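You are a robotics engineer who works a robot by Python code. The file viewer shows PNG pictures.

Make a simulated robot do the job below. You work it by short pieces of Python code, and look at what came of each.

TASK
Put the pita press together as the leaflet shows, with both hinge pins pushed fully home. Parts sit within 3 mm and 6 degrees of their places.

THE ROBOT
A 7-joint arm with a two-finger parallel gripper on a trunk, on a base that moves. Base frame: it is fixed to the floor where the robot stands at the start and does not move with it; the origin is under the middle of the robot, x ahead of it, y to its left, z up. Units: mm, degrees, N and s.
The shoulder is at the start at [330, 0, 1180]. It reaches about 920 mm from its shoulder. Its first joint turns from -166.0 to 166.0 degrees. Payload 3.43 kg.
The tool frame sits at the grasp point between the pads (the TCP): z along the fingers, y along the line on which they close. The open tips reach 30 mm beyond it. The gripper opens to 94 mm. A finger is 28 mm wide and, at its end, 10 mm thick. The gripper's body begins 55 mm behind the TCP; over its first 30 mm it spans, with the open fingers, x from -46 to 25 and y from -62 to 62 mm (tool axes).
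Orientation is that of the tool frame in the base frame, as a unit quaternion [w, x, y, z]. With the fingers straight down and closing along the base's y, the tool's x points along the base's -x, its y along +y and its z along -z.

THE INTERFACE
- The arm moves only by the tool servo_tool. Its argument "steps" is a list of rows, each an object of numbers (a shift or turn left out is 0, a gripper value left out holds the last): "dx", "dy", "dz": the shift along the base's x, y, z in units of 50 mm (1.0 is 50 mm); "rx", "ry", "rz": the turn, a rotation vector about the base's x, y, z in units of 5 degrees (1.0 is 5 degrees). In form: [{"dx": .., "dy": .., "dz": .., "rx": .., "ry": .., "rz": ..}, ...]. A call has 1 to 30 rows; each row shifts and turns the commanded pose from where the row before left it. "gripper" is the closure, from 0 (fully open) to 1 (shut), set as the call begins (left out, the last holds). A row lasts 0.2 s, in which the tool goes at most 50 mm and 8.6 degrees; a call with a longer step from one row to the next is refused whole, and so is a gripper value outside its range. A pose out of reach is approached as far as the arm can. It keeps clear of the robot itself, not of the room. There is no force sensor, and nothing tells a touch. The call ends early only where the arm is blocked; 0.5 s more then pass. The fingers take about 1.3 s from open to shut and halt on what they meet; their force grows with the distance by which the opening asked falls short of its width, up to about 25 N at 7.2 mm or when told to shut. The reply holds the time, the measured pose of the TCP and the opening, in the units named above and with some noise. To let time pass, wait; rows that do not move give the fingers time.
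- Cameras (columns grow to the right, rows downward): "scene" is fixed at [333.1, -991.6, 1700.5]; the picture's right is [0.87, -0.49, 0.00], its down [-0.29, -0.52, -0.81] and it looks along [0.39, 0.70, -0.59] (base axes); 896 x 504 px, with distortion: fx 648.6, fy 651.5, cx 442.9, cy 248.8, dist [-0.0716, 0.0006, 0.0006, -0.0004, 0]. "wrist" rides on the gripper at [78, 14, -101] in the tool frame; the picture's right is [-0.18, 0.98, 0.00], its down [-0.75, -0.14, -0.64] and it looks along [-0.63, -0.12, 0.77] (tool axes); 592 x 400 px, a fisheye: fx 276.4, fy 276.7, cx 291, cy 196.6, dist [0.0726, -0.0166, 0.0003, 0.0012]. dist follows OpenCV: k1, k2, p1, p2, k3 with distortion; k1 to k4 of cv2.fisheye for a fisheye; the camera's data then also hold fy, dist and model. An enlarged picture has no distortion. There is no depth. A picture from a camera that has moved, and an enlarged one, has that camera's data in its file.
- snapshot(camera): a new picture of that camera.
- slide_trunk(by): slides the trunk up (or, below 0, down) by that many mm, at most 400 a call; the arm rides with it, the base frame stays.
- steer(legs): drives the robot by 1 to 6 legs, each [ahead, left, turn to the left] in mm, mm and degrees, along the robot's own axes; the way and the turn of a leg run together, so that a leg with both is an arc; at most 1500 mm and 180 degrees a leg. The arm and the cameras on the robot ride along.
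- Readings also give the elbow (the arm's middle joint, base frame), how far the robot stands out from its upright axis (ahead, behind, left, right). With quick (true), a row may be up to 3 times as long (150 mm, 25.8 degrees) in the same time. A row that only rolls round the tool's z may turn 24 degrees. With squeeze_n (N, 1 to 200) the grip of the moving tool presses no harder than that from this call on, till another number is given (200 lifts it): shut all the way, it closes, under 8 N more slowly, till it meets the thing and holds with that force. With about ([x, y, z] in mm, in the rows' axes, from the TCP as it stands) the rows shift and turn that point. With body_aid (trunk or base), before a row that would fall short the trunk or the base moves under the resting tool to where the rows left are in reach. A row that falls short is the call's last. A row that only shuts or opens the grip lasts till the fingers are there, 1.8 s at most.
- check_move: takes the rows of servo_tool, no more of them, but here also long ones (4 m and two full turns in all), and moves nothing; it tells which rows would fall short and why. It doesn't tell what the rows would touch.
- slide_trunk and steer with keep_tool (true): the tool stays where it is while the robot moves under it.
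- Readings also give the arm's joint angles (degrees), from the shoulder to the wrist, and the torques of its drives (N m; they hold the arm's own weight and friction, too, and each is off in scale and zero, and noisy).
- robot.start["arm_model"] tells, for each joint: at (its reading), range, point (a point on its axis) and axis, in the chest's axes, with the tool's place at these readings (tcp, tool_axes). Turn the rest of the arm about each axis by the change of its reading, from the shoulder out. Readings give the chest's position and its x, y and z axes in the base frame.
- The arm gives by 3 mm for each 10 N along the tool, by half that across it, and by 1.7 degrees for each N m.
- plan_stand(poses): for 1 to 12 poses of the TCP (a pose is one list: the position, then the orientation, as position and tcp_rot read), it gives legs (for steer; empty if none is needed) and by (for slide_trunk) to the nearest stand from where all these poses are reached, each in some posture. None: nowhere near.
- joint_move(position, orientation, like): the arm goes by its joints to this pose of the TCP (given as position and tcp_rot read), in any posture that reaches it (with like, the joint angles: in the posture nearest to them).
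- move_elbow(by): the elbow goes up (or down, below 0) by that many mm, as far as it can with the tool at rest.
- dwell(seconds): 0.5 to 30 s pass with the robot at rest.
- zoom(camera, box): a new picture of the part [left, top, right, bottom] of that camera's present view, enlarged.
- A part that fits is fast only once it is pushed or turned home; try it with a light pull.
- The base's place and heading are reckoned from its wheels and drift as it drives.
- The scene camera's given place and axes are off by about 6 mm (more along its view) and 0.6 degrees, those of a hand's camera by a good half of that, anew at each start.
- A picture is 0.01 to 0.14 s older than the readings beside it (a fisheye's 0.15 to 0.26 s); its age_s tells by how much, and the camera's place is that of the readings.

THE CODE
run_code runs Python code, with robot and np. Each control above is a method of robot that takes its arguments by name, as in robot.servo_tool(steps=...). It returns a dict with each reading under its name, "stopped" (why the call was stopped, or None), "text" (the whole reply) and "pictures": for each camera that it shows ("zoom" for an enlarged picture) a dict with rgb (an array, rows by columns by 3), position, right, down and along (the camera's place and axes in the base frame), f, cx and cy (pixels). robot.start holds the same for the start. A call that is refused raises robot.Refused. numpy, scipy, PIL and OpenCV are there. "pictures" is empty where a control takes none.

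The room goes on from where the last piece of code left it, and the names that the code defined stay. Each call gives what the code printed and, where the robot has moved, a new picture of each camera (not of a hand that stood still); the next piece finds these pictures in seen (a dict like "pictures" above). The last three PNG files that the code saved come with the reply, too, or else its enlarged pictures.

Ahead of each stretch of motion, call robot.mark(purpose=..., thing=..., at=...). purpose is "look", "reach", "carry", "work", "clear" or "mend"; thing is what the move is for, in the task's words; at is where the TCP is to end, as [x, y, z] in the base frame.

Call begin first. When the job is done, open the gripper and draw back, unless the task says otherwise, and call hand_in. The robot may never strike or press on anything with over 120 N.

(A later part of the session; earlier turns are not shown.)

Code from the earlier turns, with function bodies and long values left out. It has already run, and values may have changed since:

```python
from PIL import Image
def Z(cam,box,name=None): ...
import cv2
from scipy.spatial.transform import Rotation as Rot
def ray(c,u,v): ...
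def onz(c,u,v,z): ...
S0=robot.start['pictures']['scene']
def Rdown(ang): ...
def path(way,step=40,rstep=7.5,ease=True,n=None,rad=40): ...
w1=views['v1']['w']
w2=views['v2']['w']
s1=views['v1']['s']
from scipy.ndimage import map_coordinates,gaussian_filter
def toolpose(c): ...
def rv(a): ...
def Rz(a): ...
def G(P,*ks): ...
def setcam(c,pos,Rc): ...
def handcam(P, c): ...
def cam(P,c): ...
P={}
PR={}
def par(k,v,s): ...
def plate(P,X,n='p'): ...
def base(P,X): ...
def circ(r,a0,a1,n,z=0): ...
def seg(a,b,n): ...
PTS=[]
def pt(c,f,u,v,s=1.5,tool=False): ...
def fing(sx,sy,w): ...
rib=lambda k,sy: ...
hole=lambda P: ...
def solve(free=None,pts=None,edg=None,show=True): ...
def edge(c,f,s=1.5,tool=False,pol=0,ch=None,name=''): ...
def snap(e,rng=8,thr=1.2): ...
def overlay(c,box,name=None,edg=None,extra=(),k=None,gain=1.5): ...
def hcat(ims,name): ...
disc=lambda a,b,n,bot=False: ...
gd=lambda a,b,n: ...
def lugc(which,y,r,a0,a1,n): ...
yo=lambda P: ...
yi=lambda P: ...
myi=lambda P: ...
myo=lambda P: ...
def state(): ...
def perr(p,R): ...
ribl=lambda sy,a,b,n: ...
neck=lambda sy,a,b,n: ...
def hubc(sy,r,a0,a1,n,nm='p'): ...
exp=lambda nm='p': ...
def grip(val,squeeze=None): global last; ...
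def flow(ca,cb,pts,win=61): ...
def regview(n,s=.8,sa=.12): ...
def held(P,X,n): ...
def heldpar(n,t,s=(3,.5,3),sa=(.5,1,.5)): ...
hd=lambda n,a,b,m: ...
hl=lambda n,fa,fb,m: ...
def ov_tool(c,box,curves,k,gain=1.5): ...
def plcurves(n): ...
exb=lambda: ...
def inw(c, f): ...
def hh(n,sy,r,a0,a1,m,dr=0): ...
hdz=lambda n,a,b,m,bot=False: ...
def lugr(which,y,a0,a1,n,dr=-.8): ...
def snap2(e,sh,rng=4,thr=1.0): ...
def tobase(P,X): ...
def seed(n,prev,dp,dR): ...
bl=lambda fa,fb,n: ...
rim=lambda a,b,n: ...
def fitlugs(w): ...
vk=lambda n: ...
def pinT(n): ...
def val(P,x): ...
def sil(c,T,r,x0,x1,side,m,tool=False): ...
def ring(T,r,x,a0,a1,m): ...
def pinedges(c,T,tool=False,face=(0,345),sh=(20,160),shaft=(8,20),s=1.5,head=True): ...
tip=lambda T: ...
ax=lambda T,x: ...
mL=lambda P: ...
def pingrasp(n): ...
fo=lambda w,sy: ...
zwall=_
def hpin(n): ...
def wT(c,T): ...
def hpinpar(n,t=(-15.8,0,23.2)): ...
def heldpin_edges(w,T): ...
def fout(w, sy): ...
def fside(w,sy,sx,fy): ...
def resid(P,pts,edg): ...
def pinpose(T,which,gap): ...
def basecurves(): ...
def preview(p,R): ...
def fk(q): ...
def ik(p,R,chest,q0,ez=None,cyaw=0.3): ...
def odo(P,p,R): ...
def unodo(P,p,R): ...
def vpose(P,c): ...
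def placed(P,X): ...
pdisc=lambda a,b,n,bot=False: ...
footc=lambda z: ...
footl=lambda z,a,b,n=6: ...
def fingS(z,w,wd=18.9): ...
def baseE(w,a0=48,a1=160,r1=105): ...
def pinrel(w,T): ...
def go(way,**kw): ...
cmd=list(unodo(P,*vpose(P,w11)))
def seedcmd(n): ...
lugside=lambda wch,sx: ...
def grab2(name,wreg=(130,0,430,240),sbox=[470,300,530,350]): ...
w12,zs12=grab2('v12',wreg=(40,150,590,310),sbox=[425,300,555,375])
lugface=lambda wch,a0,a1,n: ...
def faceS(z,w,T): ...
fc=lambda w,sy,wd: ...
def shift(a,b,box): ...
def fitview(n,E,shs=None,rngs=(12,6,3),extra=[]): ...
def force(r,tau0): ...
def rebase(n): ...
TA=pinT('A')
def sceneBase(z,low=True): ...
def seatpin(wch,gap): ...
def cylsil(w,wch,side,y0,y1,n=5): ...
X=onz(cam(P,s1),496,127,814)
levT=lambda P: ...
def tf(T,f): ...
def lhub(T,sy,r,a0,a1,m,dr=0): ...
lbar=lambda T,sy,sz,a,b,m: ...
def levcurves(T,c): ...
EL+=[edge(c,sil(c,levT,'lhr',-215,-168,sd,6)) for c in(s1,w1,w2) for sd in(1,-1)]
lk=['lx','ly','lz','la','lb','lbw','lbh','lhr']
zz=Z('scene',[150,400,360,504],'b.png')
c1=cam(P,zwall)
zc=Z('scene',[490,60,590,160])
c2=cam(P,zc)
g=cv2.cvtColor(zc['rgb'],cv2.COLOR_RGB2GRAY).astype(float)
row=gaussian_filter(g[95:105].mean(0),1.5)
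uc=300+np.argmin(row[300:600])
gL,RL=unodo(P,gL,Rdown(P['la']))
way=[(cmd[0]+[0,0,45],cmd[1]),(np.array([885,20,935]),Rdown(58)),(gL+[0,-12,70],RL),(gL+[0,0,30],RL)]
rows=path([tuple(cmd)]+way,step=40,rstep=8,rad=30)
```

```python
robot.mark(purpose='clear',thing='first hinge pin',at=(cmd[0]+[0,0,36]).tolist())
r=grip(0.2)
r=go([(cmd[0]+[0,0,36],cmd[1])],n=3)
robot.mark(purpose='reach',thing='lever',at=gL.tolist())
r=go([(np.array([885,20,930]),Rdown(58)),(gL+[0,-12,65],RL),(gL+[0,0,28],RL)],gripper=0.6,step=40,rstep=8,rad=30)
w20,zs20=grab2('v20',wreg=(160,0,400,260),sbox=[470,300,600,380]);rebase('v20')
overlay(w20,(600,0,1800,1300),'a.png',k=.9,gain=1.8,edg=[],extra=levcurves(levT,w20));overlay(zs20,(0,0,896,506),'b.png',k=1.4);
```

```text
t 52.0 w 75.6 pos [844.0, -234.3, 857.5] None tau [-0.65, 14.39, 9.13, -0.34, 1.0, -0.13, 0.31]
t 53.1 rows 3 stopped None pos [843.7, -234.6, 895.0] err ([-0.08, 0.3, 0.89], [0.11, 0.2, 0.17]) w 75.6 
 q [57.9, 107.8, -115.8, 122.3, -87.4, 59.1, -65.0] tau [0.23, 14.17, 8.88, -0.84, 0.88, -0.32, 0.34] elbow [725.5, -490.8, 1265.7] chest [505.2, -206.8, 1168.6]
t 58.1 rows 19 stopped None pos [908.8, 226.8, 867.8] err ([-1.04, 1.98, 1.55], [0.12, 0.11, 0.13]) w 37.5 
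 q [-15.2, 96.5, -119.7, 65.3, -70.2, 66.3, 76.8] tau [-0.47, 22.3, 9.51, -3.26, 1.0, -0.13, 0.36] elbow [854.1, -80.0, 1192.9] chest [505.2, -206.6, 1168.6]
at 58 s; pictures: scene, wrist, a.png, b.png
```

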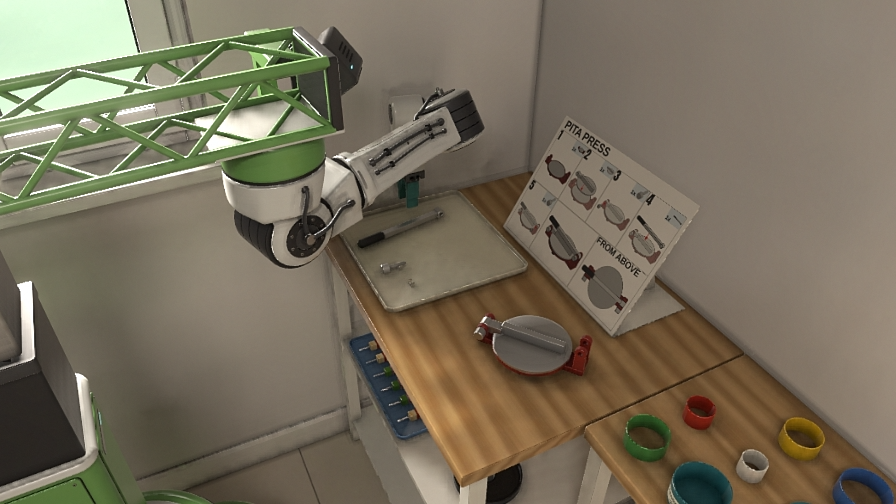

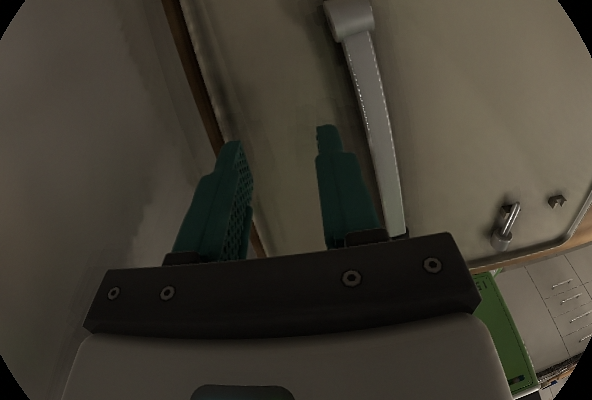

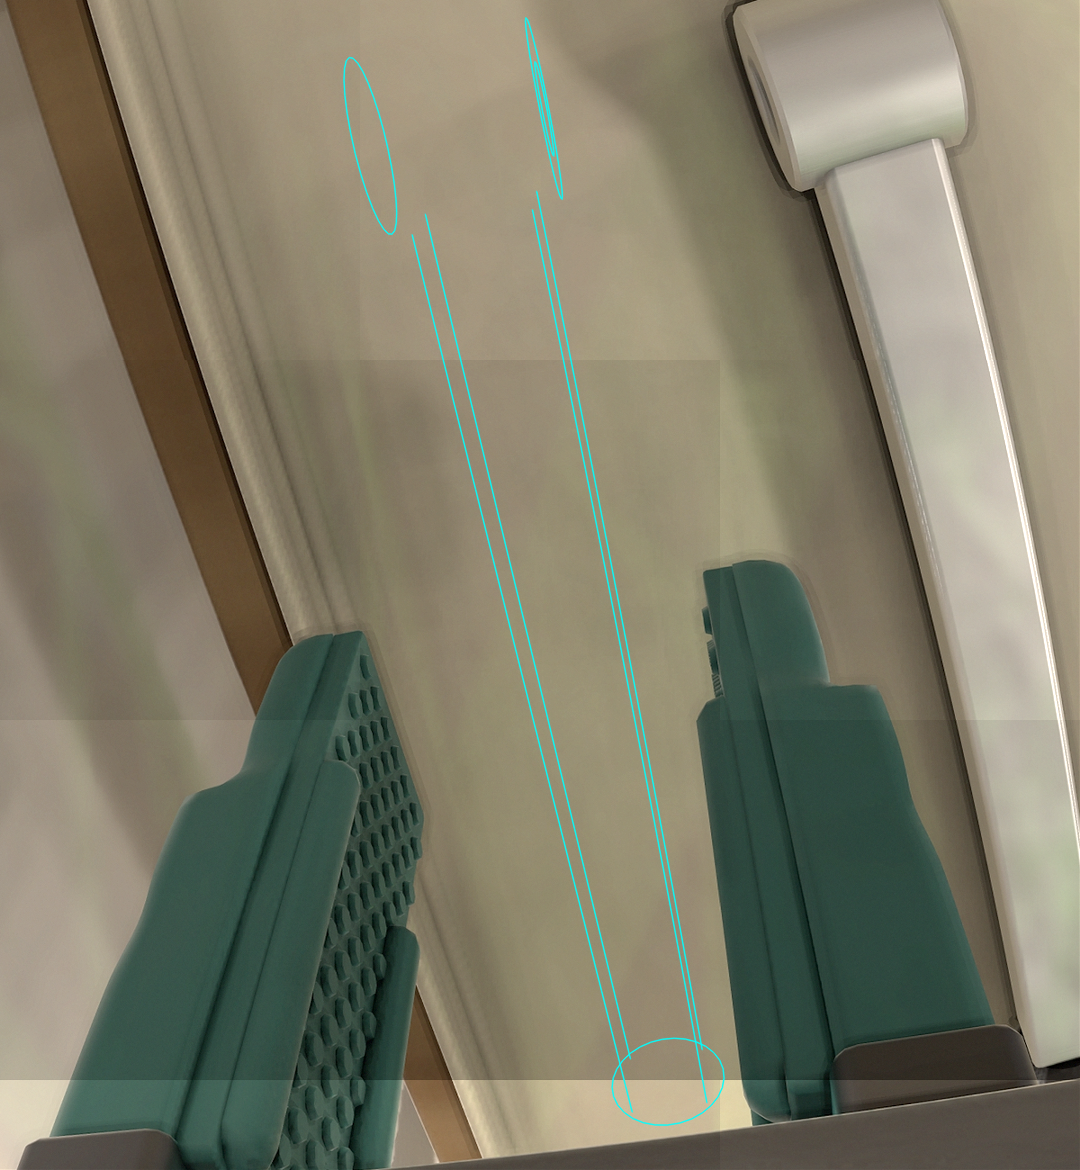

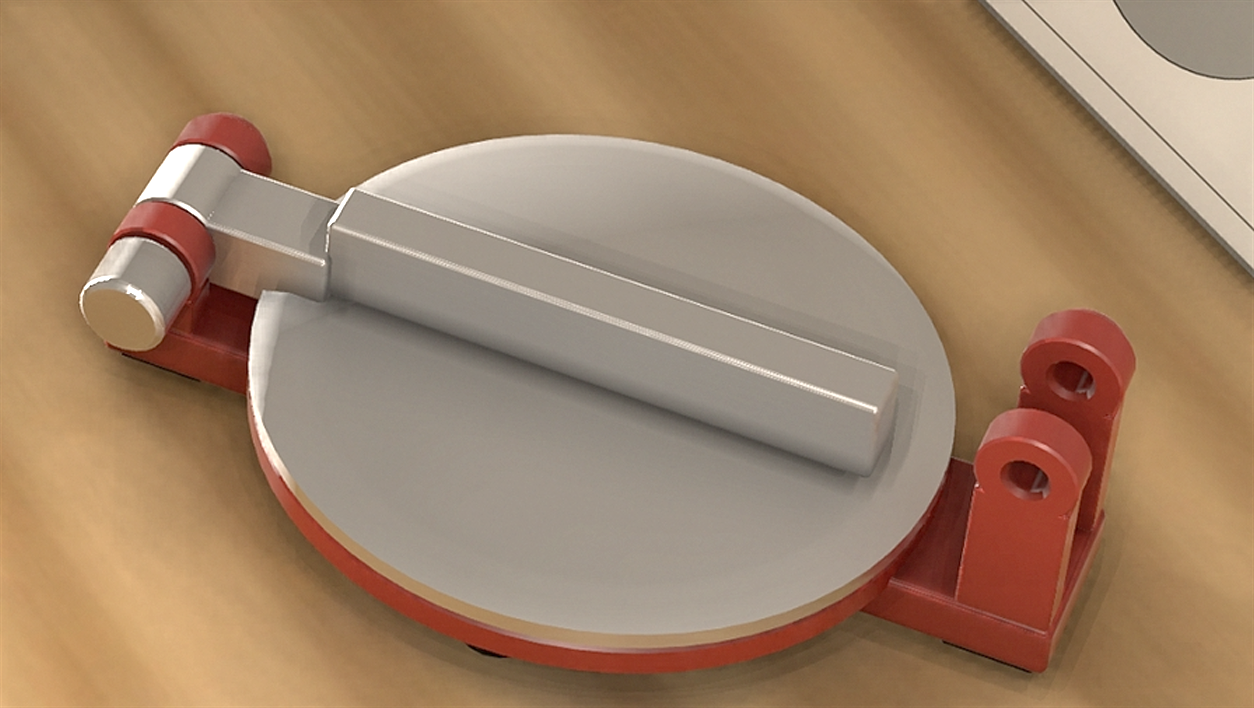

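```python
w20,zs20b=grab2('v20',wreg=(160,0,580,280),sbox=[335,185,465,275]);rebase('v20')
overlay(zs20b,(0,0,896,506),'b.png',k=1.6,extra=levcurves(levT,w20)+[ring(TA,'nR',0,0,360,30)(P),tip(TA)(P)])
overlay(w20,(1300,0,2700,1350),'a.png',k=.9,gain=1.8,edg=pinedges(w20,TA));print(robot.snapshot(camera='scene')['text'])
```

```text
taken
at 58 s; pictures: b.png, a.png
```

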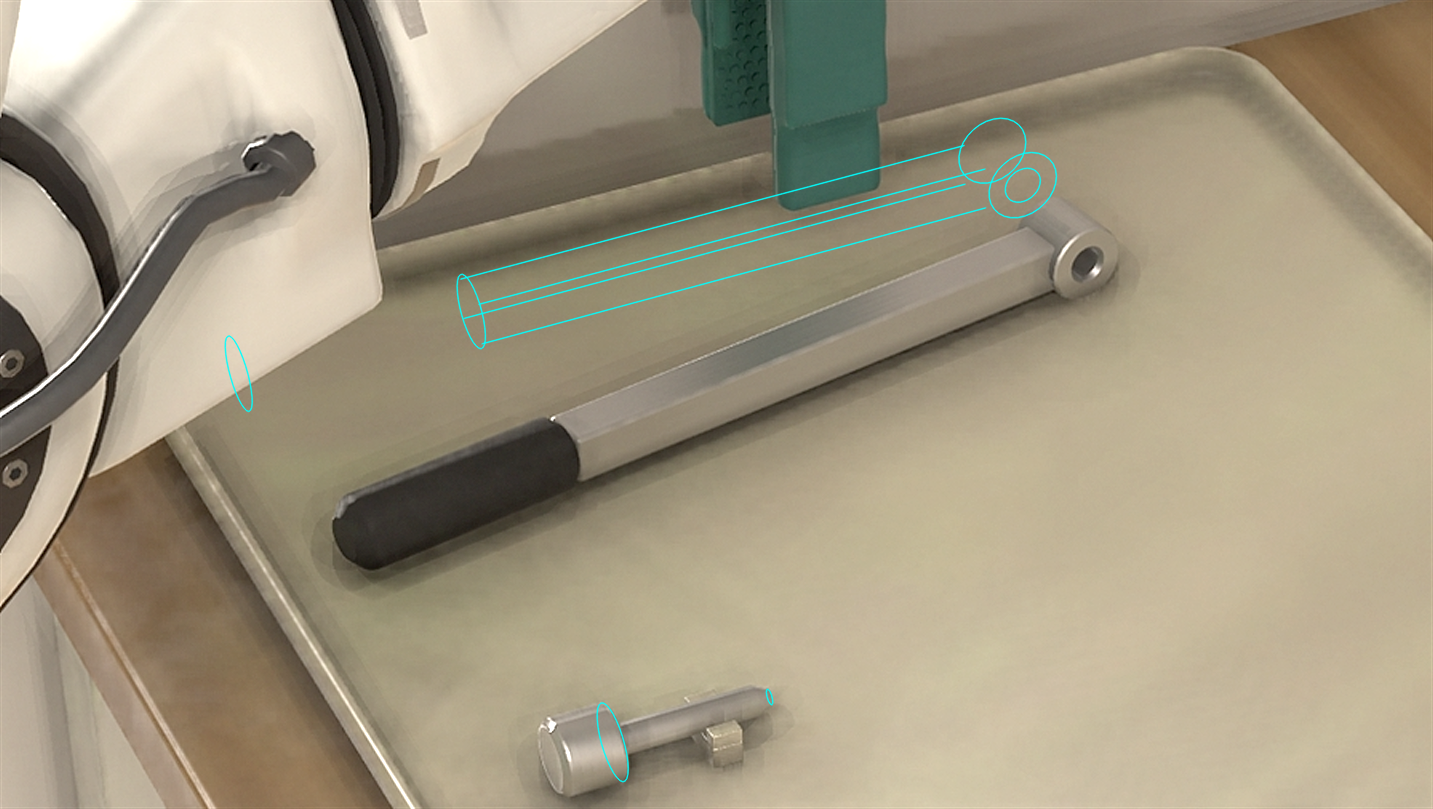

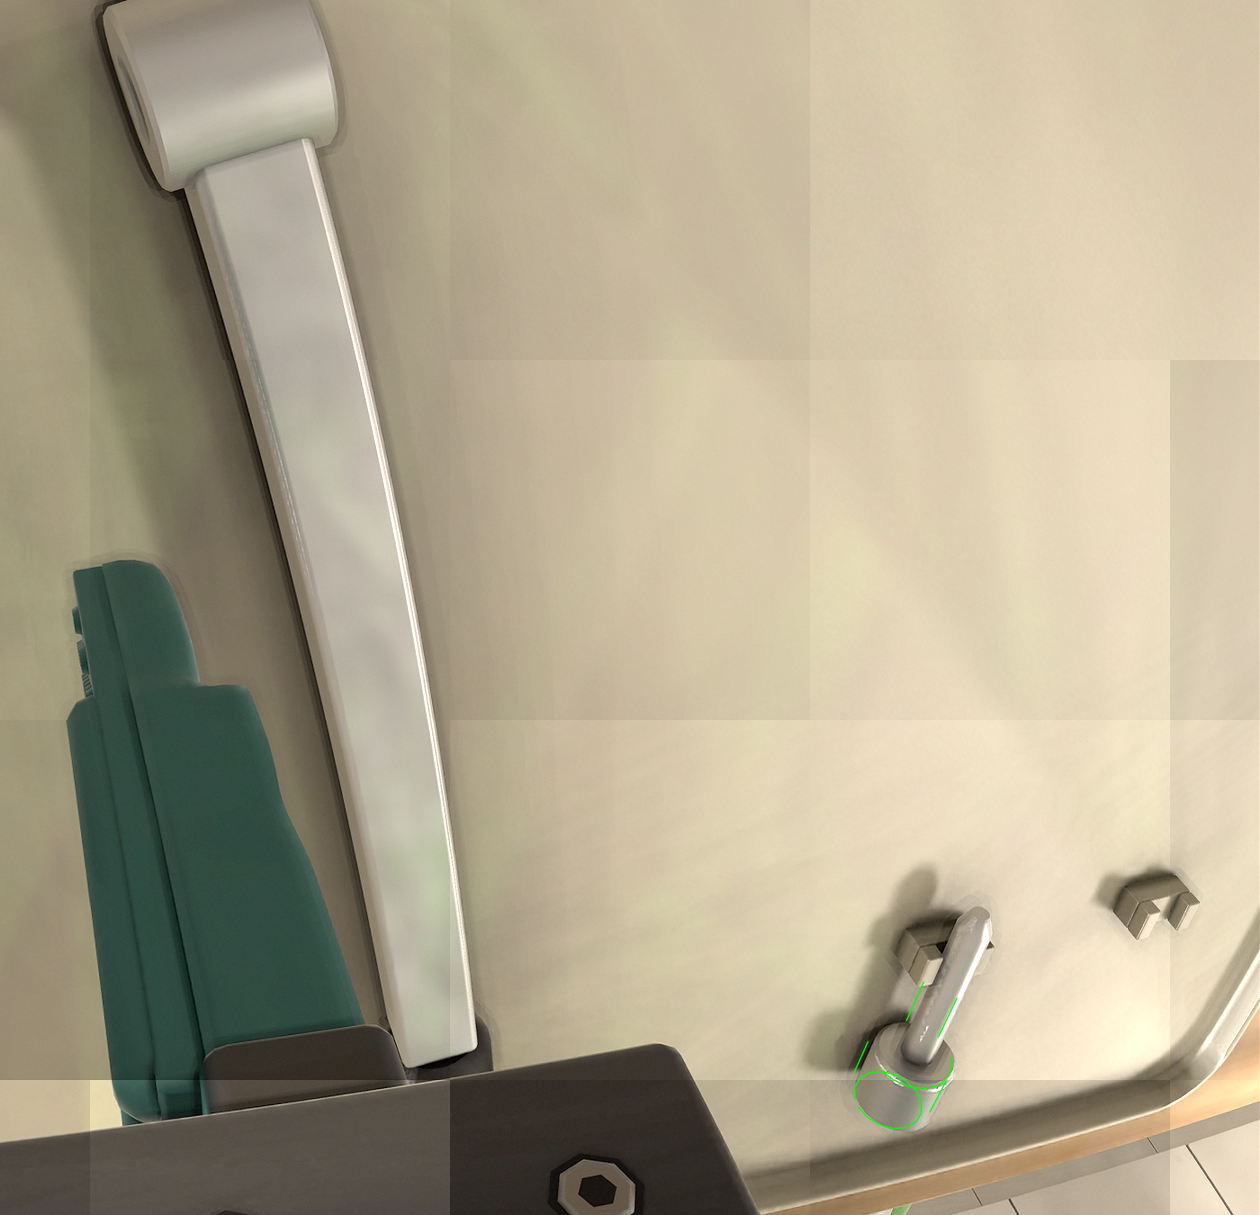

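```python
cs=cam(P,zs20b)
Xh=onz(cs,1087/1.6,263/1.6,814.3);Xe=onz(cs,581/1.6,446/1.6,813+6.5);print(Xh,Xe)
yaw=np.degrees(np.arctan2(Xh[1]+10-Xe[1]-7,Xh[0]-Xe[0]))
c0=Xh+Rz(yaw)@[0,9.9,0]
par('lx',c0[0],5);par('ly',c0[1],5);par('la',yaw,3);par('lz',814.3,.4);par('lb',-.35,.2);print(c0,yaw)
def levS(z,T): return [edge(z,lbar(T,1,1,-155,-15,14)),edge(z,lbar(T,-1,-1,-155,-15,14)),edge(z,lhub(T,-1,'hr',0,345,16)),edge(z,lhub(T,-1,'phr',-120,30,12,-.4))]
E20s=levS(zs20b,levT)
for rg in(5,3):
    for e in E20s:snap(e,rg,1.)
    solve(free=['lx','ly','la','lz','lb'],pts=PTS[:1],edg=E20s)
E20=[edge(w20,lbar(levT,-1,1,-155,-15,16)),edge(w20,lbar(levT,1,-1,-155,-15,16)),edge(w20,lhub(levT,-1,'phr',60,170,10,-.8)),edge(w20,lhub(levT,1,'phr',-160,-60,10,-.8))]+pinedges(w20,TA,face=None,sh=None,shaft=(5,18))
E20s+=[edge(zs20b,inw(w20,fout(37.5,1)))]
overlay(w20,(1300,0,2500,1350),'a.png',k=.9,gain=1.8,edg=E20);overlay(zs20b,(180,0,760,400),'b.png',k=2,edg=E20s);
```

```text
[971.04 168.82 814.3 ] [810.89 149.9  819.5 ]
[969.7  178.62 814.3 ] 7.791273038722875
rms 0.57 lx=969.72(0.38) ly=178.92(0.58) la=7.24(0.29) lz=814.29(0.40) lb=-0.34(0.20)
rms 0.38 lx=969.74(0.38) ly=178.73(0.58) la=7.12(0.29) lz=814.29(0.40) lb=-0.34(0.20)
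at 58 s; pictures: a.png, b.png
```

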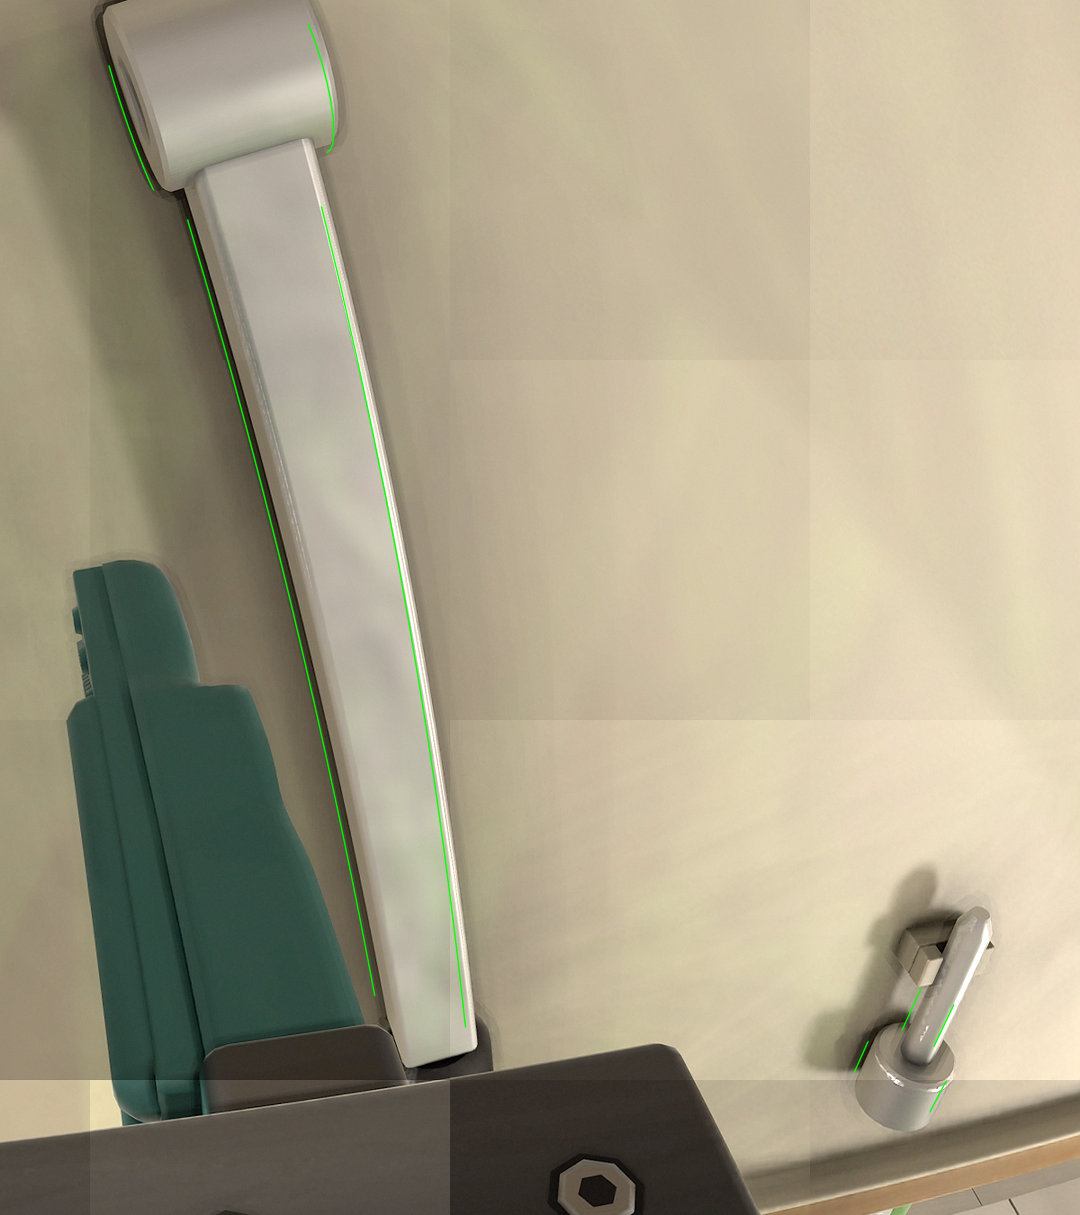

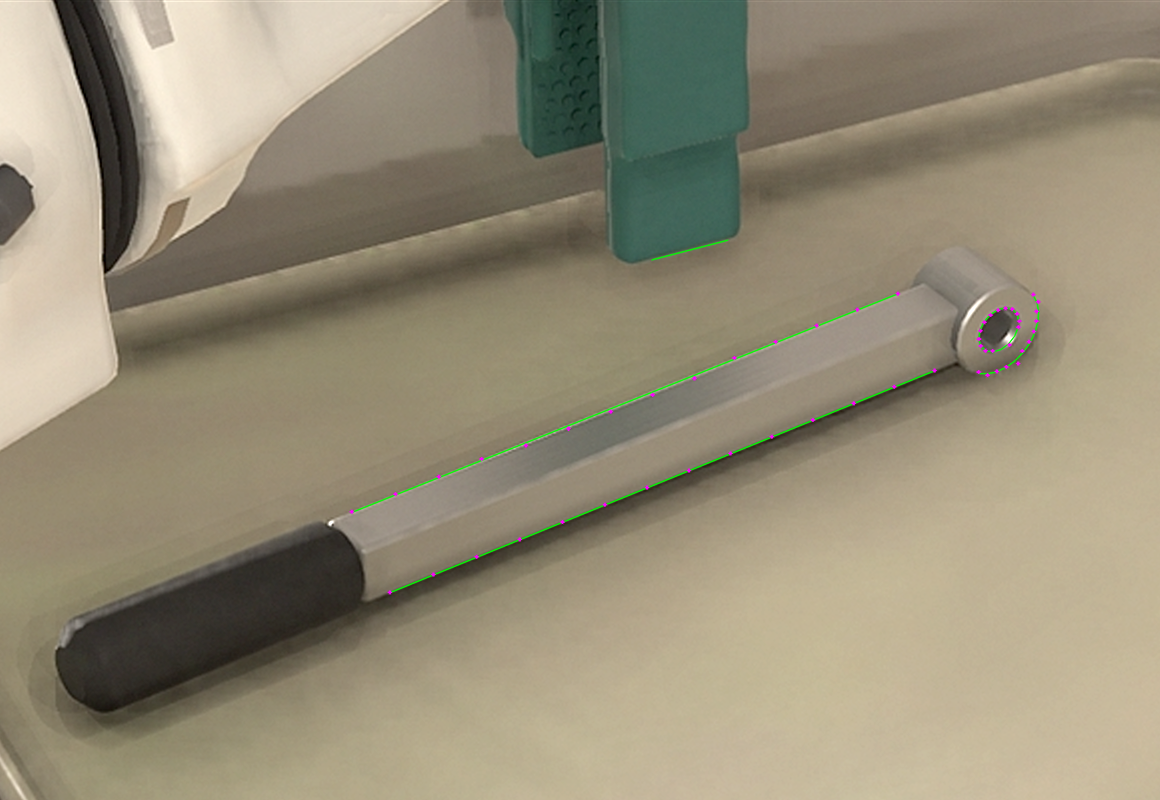

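```python
for e in E20[:4]:snap2(e,(7,-3),5)
for e in E20[4:]:snap2(e,(3,0),4)
snap(E20s[-1],3)
fr=vk('v20')+['lx','ly','la','lz','lb','oa','ox','oy']
PR['oa']=(P['oa'],.1);PR['ox']=(P['ox'],.6);PR['oy']=(P['oy'],.6)
solve(free=fr,pts=PTS[:1],edg=E20+E20s,show=False)
for e in E20+E20s:snap(e,3,1.)
solve(free=fr,pts=PTS[:1],edg=E20+E20s)
p,R=vpose(P,w20);gL=tf(levT,lambda P:[-62,0,0])(P)[0]+[0,0,24.5];RL=Rdown(P['la']);print(p,gL,odo(P,*cmd)[0],np.degrees(Rot.from_matrix(R@odo(P,*cmd)[1].T).as_rotvec()))
gLc,RLc=unodo(P,gL,RL);off=unodo(P,p,R)[0]-cmd[0];print(off)
robot.mark(purpose='reach',thing='lever',at=gLc.tolist())
gLc=gLc-off*[.5,.5,.7]
r=go([(gLc+[0,0,25],RLc),(gLc,RLc)],step=20,rad=12)
r=grip(1.0)
w21,zs21=grab2('v21',wreg=(160,0,560,280),sbox=[335,185,465,275]);rebase('v21')
overlay(w21,(800,0,1700,1300),'a.png',k=.9,gain=1.8,edg=[],extra=levcurves(levT,w21));overlay(zs21,(180,0,760,400),'b.png',k=2,extra=levcurves(levT,w21));
```

```text
rms 0.48 lx=969.85(0.25) ly=178.91(0.31) la=7.34(0.11) lz=814.23(0.23) lb=-0.21(0.11) oa=-0.25(0.07) ox=-0.19(0.54) oy=0.78(0.49)
[911.61 226.93 867.08] [908.36 171.   838.5 ] [911.81 225.34 866.25] [ 0.11  0.06 -0.03]
[-0.21  1.59  0.83]
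t 59.8 rows 7 stopped None pos [906.0, 169.7, 839.4] err ([-0.73, 0.03, 1.48], [0.11, 0.01, -0.01]) w 37.5 
 q [-7.6, 96.0, -120.9, 75.4, -74.7, 62.0, 69.6] tau [-1.22, 20.2, 10.17, -2.95, 0.85, -0.29, 0.45] elbow [868.9, -124.3, 1187.5] chest [505.2, -206.6, 1168.6]
t 60.8 w 13.3 pos [906.1, 169.9, 839.0] None tau [-0.5, 20.81, 10.32, -2.94, 0.95, -0.16, 0.35]
at 61 s; pictures: scene, wrist, a.png, b.png
```

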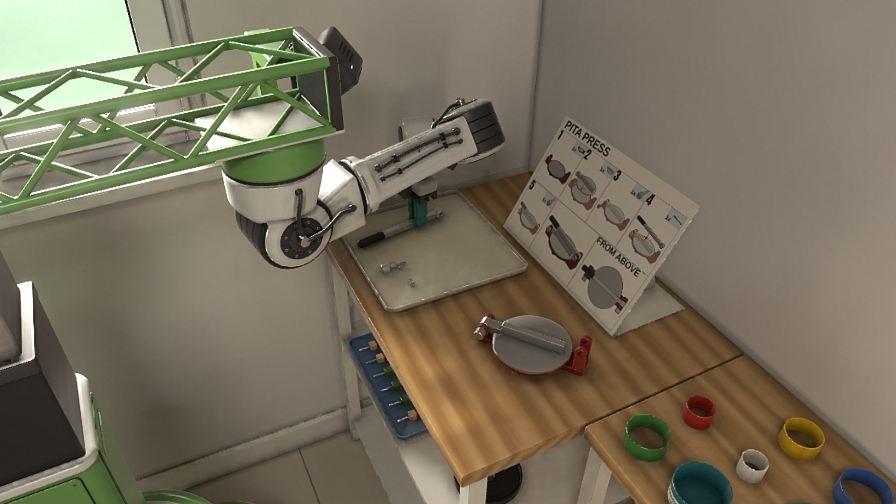

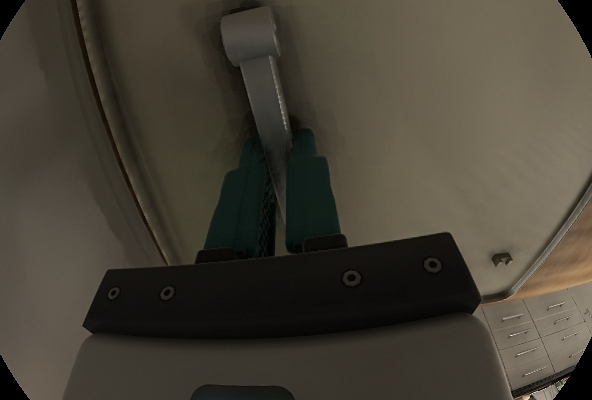

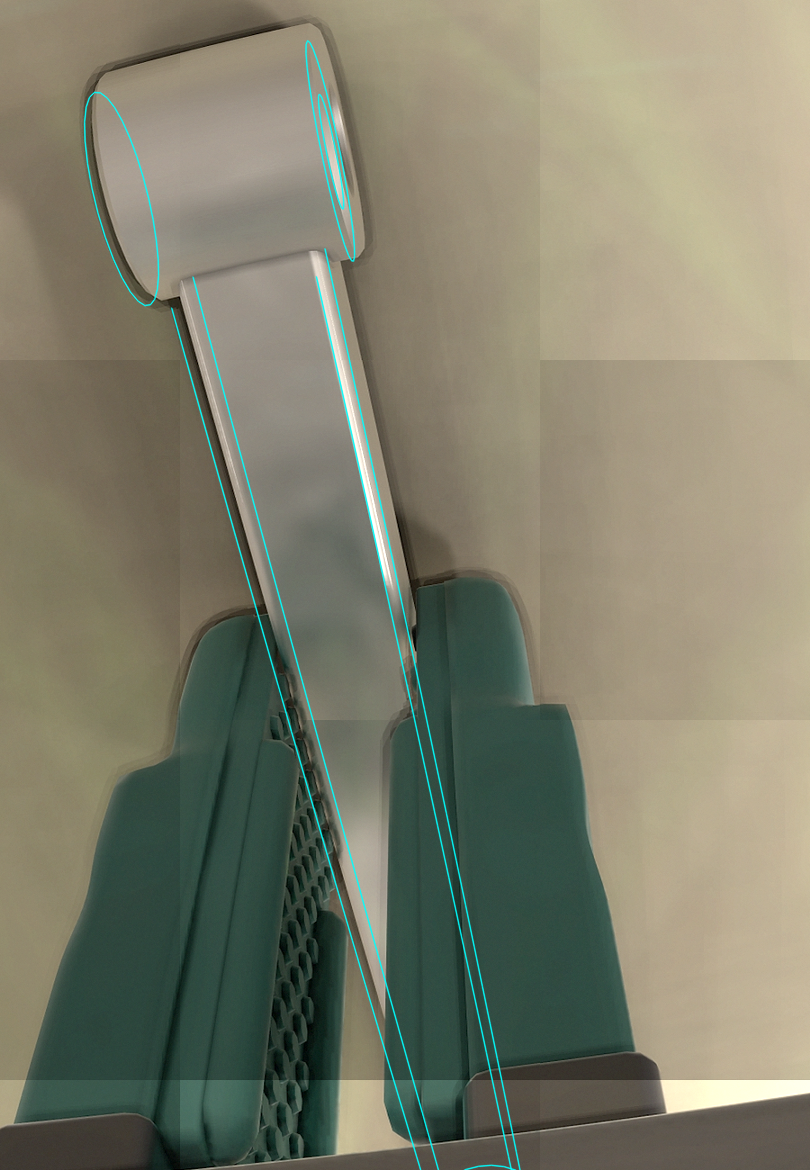

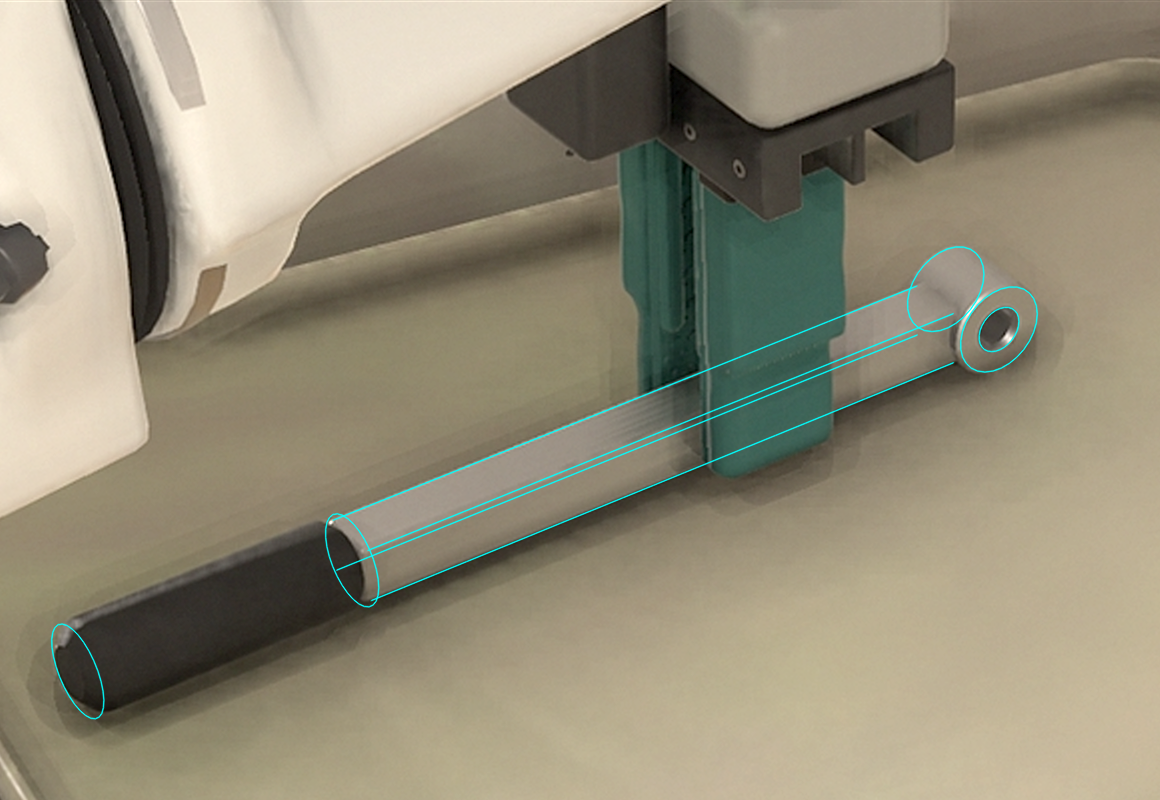

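```python
def hlev(n): return lambda P:(G(P,n+'x',n+'y',n+'z'),rv(G(P,n+'a',n+'b',n+'c'))@np.diag([1,-1,-1.]))
for k,x,q in zip('xyzabc',(63,0,24.5,0,0.2,0),(2,.3,1,.3,.5,.4)):par('k1'+k,x,q)
TL=hlev('k1')
def levW(w,T): 
    Tax=lambda P:(T(P)[0],T(P)[1]@Rz(90))
    return [edge(w,lhub(T,1,'phr',20,150,12,-.8),tool=True),edge(w,lhub(T,-1,'phr',-160,-20,12,-.8),tool=True),edge(w,sil(w,Tax,'phr',-8,7,1,8,True),tool=True),edge(w,sil(w,Tax,'phr',-8,7,-1,8,True),tool=True),edge(w,lbar(T,1,1,-50,-13,8),tool=True),edge(w,lbar(T,-1,-1,-45,-13,8),tool=True)]
E21=levW(w21,TL)
overlay(w21,(850,0,1400,700),'a.png',k=1.4,gain=1.8,edg=E21);
```

```text
at 61 s; pictures: a.png
```

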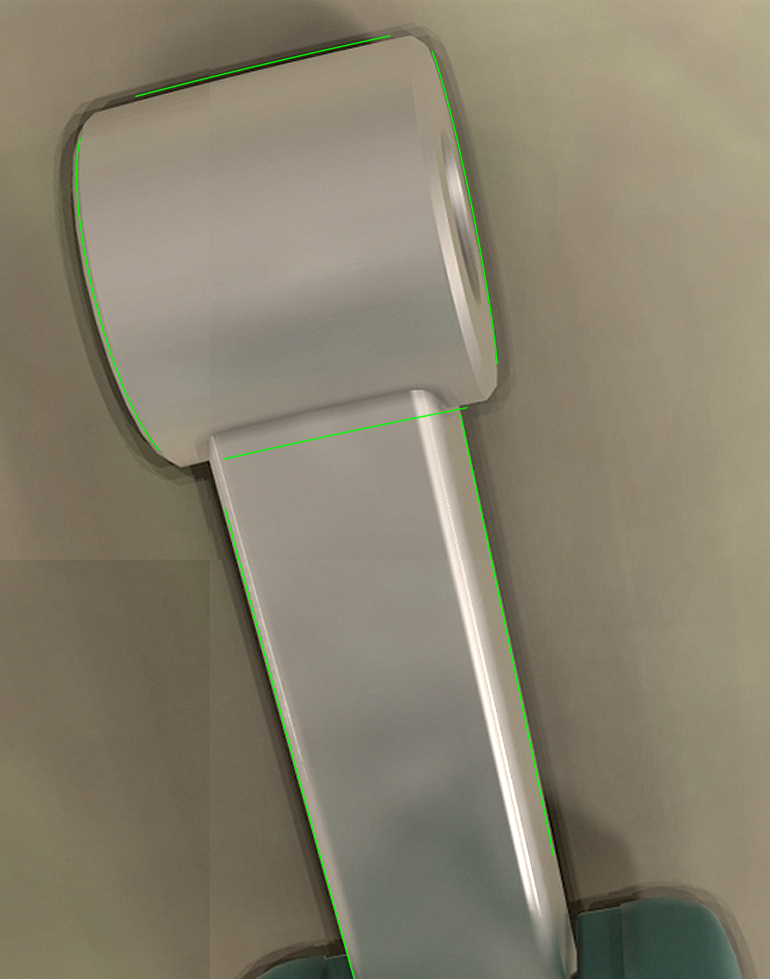

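```python
def levW(w,T): 
    Tax=lambda P:(T(P)[0],T(P)[1]@Rz(90))
    a=[sil(w,Tax,'phr',-8,7,sd,8,True) for sd in(1,-1)];sd=1 if a[0](P)[0,0]>a[1](P)[0,0] else -1
    return [edge(w,lhub(T,1,'phr',20,150,12,-.8),tool=True),edge(w,lhub(T,-1,'phr',-160,-20,12,-.8),tool=True),edge(w,sil(w,Tax,'phr',-8,7,sd,8,True),tool=True),edge(w,sil(w,Tax,'phr',7.3,8.9,-sd,3,True),tool=True),edge(w,sil(w,Tax,'phr',-8.9,-7.6,-sd,3,True),tool=True),edge(w,lbar(T,1,1,-50,-13,8),tool=True),edge(w,lbar(T,-1,-1,-45,-13,8),tool=True)]
E21=levW(w21,TL);PR['phr']=(11,.3)
TLw=wT(w21,TL)
E21s=[edge(zs21,lbar(TLw,1,1,-155,-85,10)),edge(zs21,lbar(TLw,-1,-1,-155,-85,10)),edge(zs21,lhub(TLw,-1,'hr',0,345,16)),edge(zs21,inw(w21,fout(13.3,1)))]
for rg in(5,3):
    for e in E21+E21s:snap(e,rg,1.)
    solve(free=vk('k1')+vk('v21')+['phr'],pts=PTS[:1],edg=E21+E21s,show=rg==3)
def levpose(T,dz):
    o=base(P,[-P['L2'],0,P['H2']+dz])[0];Q=Rz(P['ba']+180);ot,Qt=T(P);R=Q@Qt.T;return unodo(P,o-R@ot,R)
pl,Rl=levpose(TL,27);print(pl,np.degrees(Rot.from_matrix(Rl@Rdown(P['ba']+180).T).as_rotvec()))
robot.mark(purpose='carry',thing='lever',at=levpose(TL,0)[0].tolist())
r=go([(cmd[0]+[0,0,85],cmd[1]),(pl+[0,0,28],Rl),(pl,Rl)],step=36,rad=45)
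w22,zs22=grab2('v22',wreg=(100,0,500,260),sbox=[470,300,600,380]);rebase('v22')
overlay(w22,(500,0,2100,1300),'a.png',k=.9,gain=1.8,edg=levW(w22,TL),extra=exb());overlay(zs22,(0,0,896,506),'b.png',k=1.5,extra=levcurves(wT(w22,TL),w22)[2:3]);
```

```text
rms 0.36 k1x=63.00(0.05) k1y=-0.08(0.06) k1z=23.89(0.33) k1a=-0.28(0.23) k1b=0.15(0.21) k1c=-0.36(0.08) phr=10.92(0.05)
[ 923.06 -337.71  906.87] [ 0.28 -0.15 -0.12]
t 65.3 rows 20 stopped None pos [922.2, -337.2, 905.3] err ([-0.86, 0.51, -1.57], [-0.08, 0.04, -0.02]) w 13.3 
 q [64.7, 106.1, -116.1, 103.7, -78.8, 61.4, 88.1] tau [-0.66, 16.63, 10.62, -2.04, 0.97, -0.23, 0.44] elbow [686.6, -513.9, 1262.3] chest [505.9, -204.6, 1175.3]
at 65 s; pictures: scene, wrist, a.png, b.png
```

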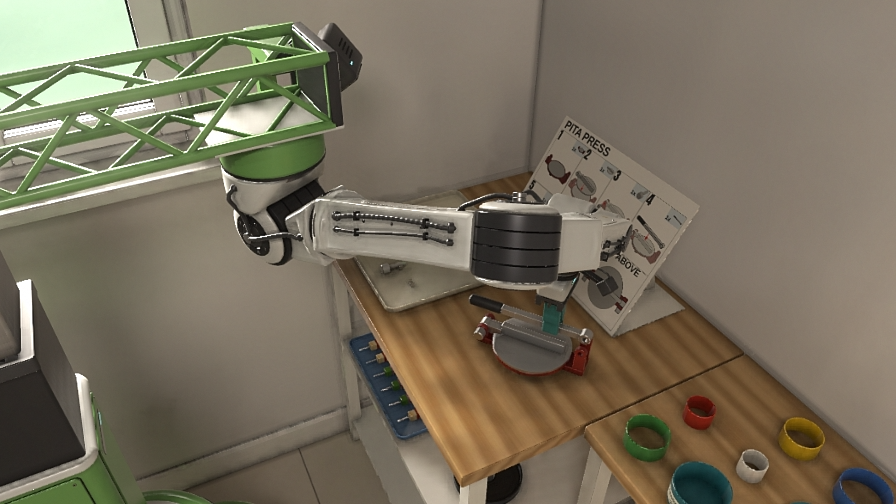

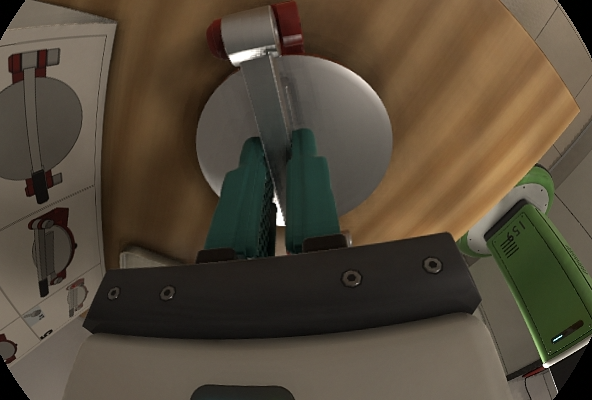

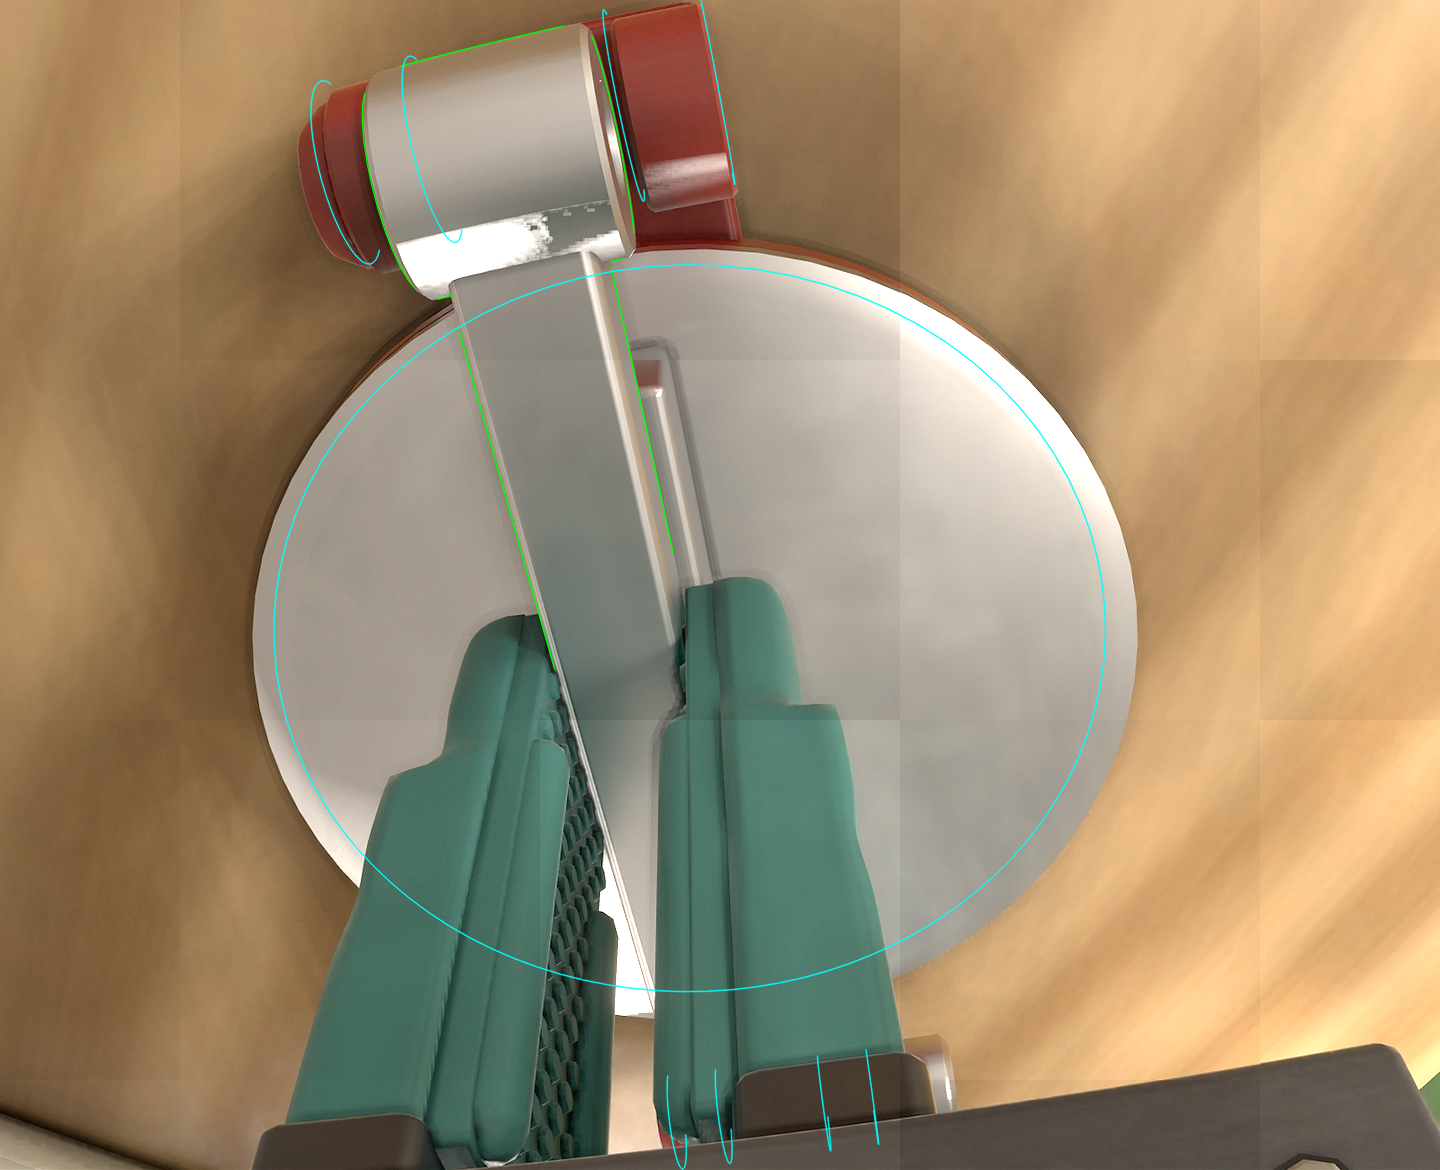

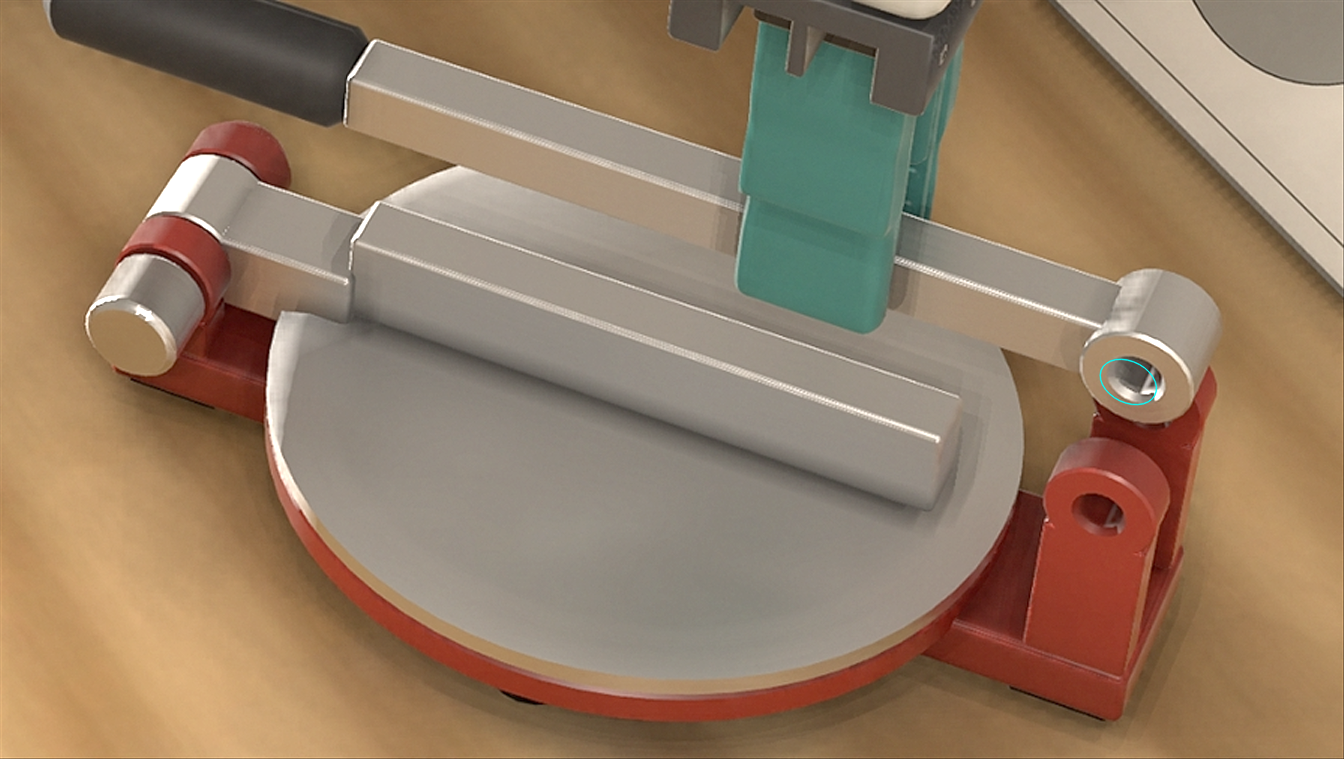

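```python
ribp=lambda sy,dz,a,b,n:(lambda P:placed(P,seg([a,sy*(P['ribw']-.3),P['ribh']+dz],[b,sy*(P['ribw']-.3),P['ribh']+dz],n)))
E20b=sceneBase(zs20)+[edge(zs20,pdisc(50,140,20,True)),edge(zs20,lugr(1,lambda P:-P['yo']+.8,50,130,10,0)),edge(zs20,ribp(-1,-.3,-55,55,12)),edge(zs20,lugr(2,lambda P:-P['yo']+.8,50,130,10,0))]
for k in('qx','qy','qa'):PR[k]=(0,.4)
fb=['bx','by','ba','qx','qy','qa','ribh']
for rg in(3,3):
    for e in E20b:snap(e,rg,1.)
    solve(free=fb,pts=PTS[:1],edg=E20b,show=False)
TLw=wT(w22,TL)
def forkW(w,wch=2): return [edge(w,lugr(wch,yo,40,140,10)),edge(w,lugr(wch,yi,-150,-30,10)),cylsil(w,wch,1,12.5,19),cylsil(w,wch,-1,12.5,19)]
E22=[edge(w22,pdisc(60,135,24)),edge(w22,pdisc(235,300,24))]+forkW(w22)[::1]
E22s=[edge(zs22,lbar(TLw,-1,1,-155,-85,10)),edge(zs22,lbar(TLw,1,-1,-155,-85,10)),edge(zs22,lhub(TLw,-1,'hr',0,345,16)),edge(zs22,lhub(TLw,-1,'phr',-150,30,12,-.4))]
E22s[0]=edge(zs22,lbar(TLw,1,1,-155,-85,10));E22s[1]=edge(zs22,lbar(TLw,-1,-1,-155,-85,10))
for e in E22[:2]:snap2(e,(6,3),8)
for e in E22s:snap2(e,(4,-2),4)
solve(free=vk('v22'),pts=PTS[:1],edg=E22[:2]+E22s,show=False)
E22h=levW(w22,TL)
for rg in(4,3):
    for e in E22+E22s+E22h:snap(e,rg,1.)
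    solve(free=vk('v22')+vk('k1')+fb,pts=PTS[:1],edg=E22+E22s+E22h+E20b,show=rg==3)
def levrel(w,T):
    o,R=wT(w,T)(P);return tobase(P,o)[0],tobase(P,o-R[:,0]*160)[0]
print(levrel(w22,TL),G(P,'L2','H2'),'rib top',P['pt']+P['qz']+P['ribh'])
overlay(w22,(750,0,1550,500),'a.png',k=1.8,gain=1.8,edg=E22+E22h);overlay(zs22,(200,0,896,506),'b.png',k=1.8,edg=E22s);overlay(zs20,(0,40,896,506),'c.png',k=1.5,edg=E20b);
```

```text
rms 0.47 k1x=63.01(0.04) k1y=-0.00(0.04) k1z=24.23(0.21) k1a=-0.28(0.21) k1b=0.05(0.16) k1c=-0.37(0.08) bx=903.79(0.10) by=-309.76(0.08) ba=124.41(0.08) qx=-0.11(0.10) qy=0.12(0.13) qa=0.07(0.25) ribh=22.51(0.21)
(array([-96.95,   1.06,  62.46]), array([63.05, -0.37, 62.64])) [96.24 35.2 ] rib top 27.264502143875053
at 65 s; pictures: a.png, b.png, c.png
```

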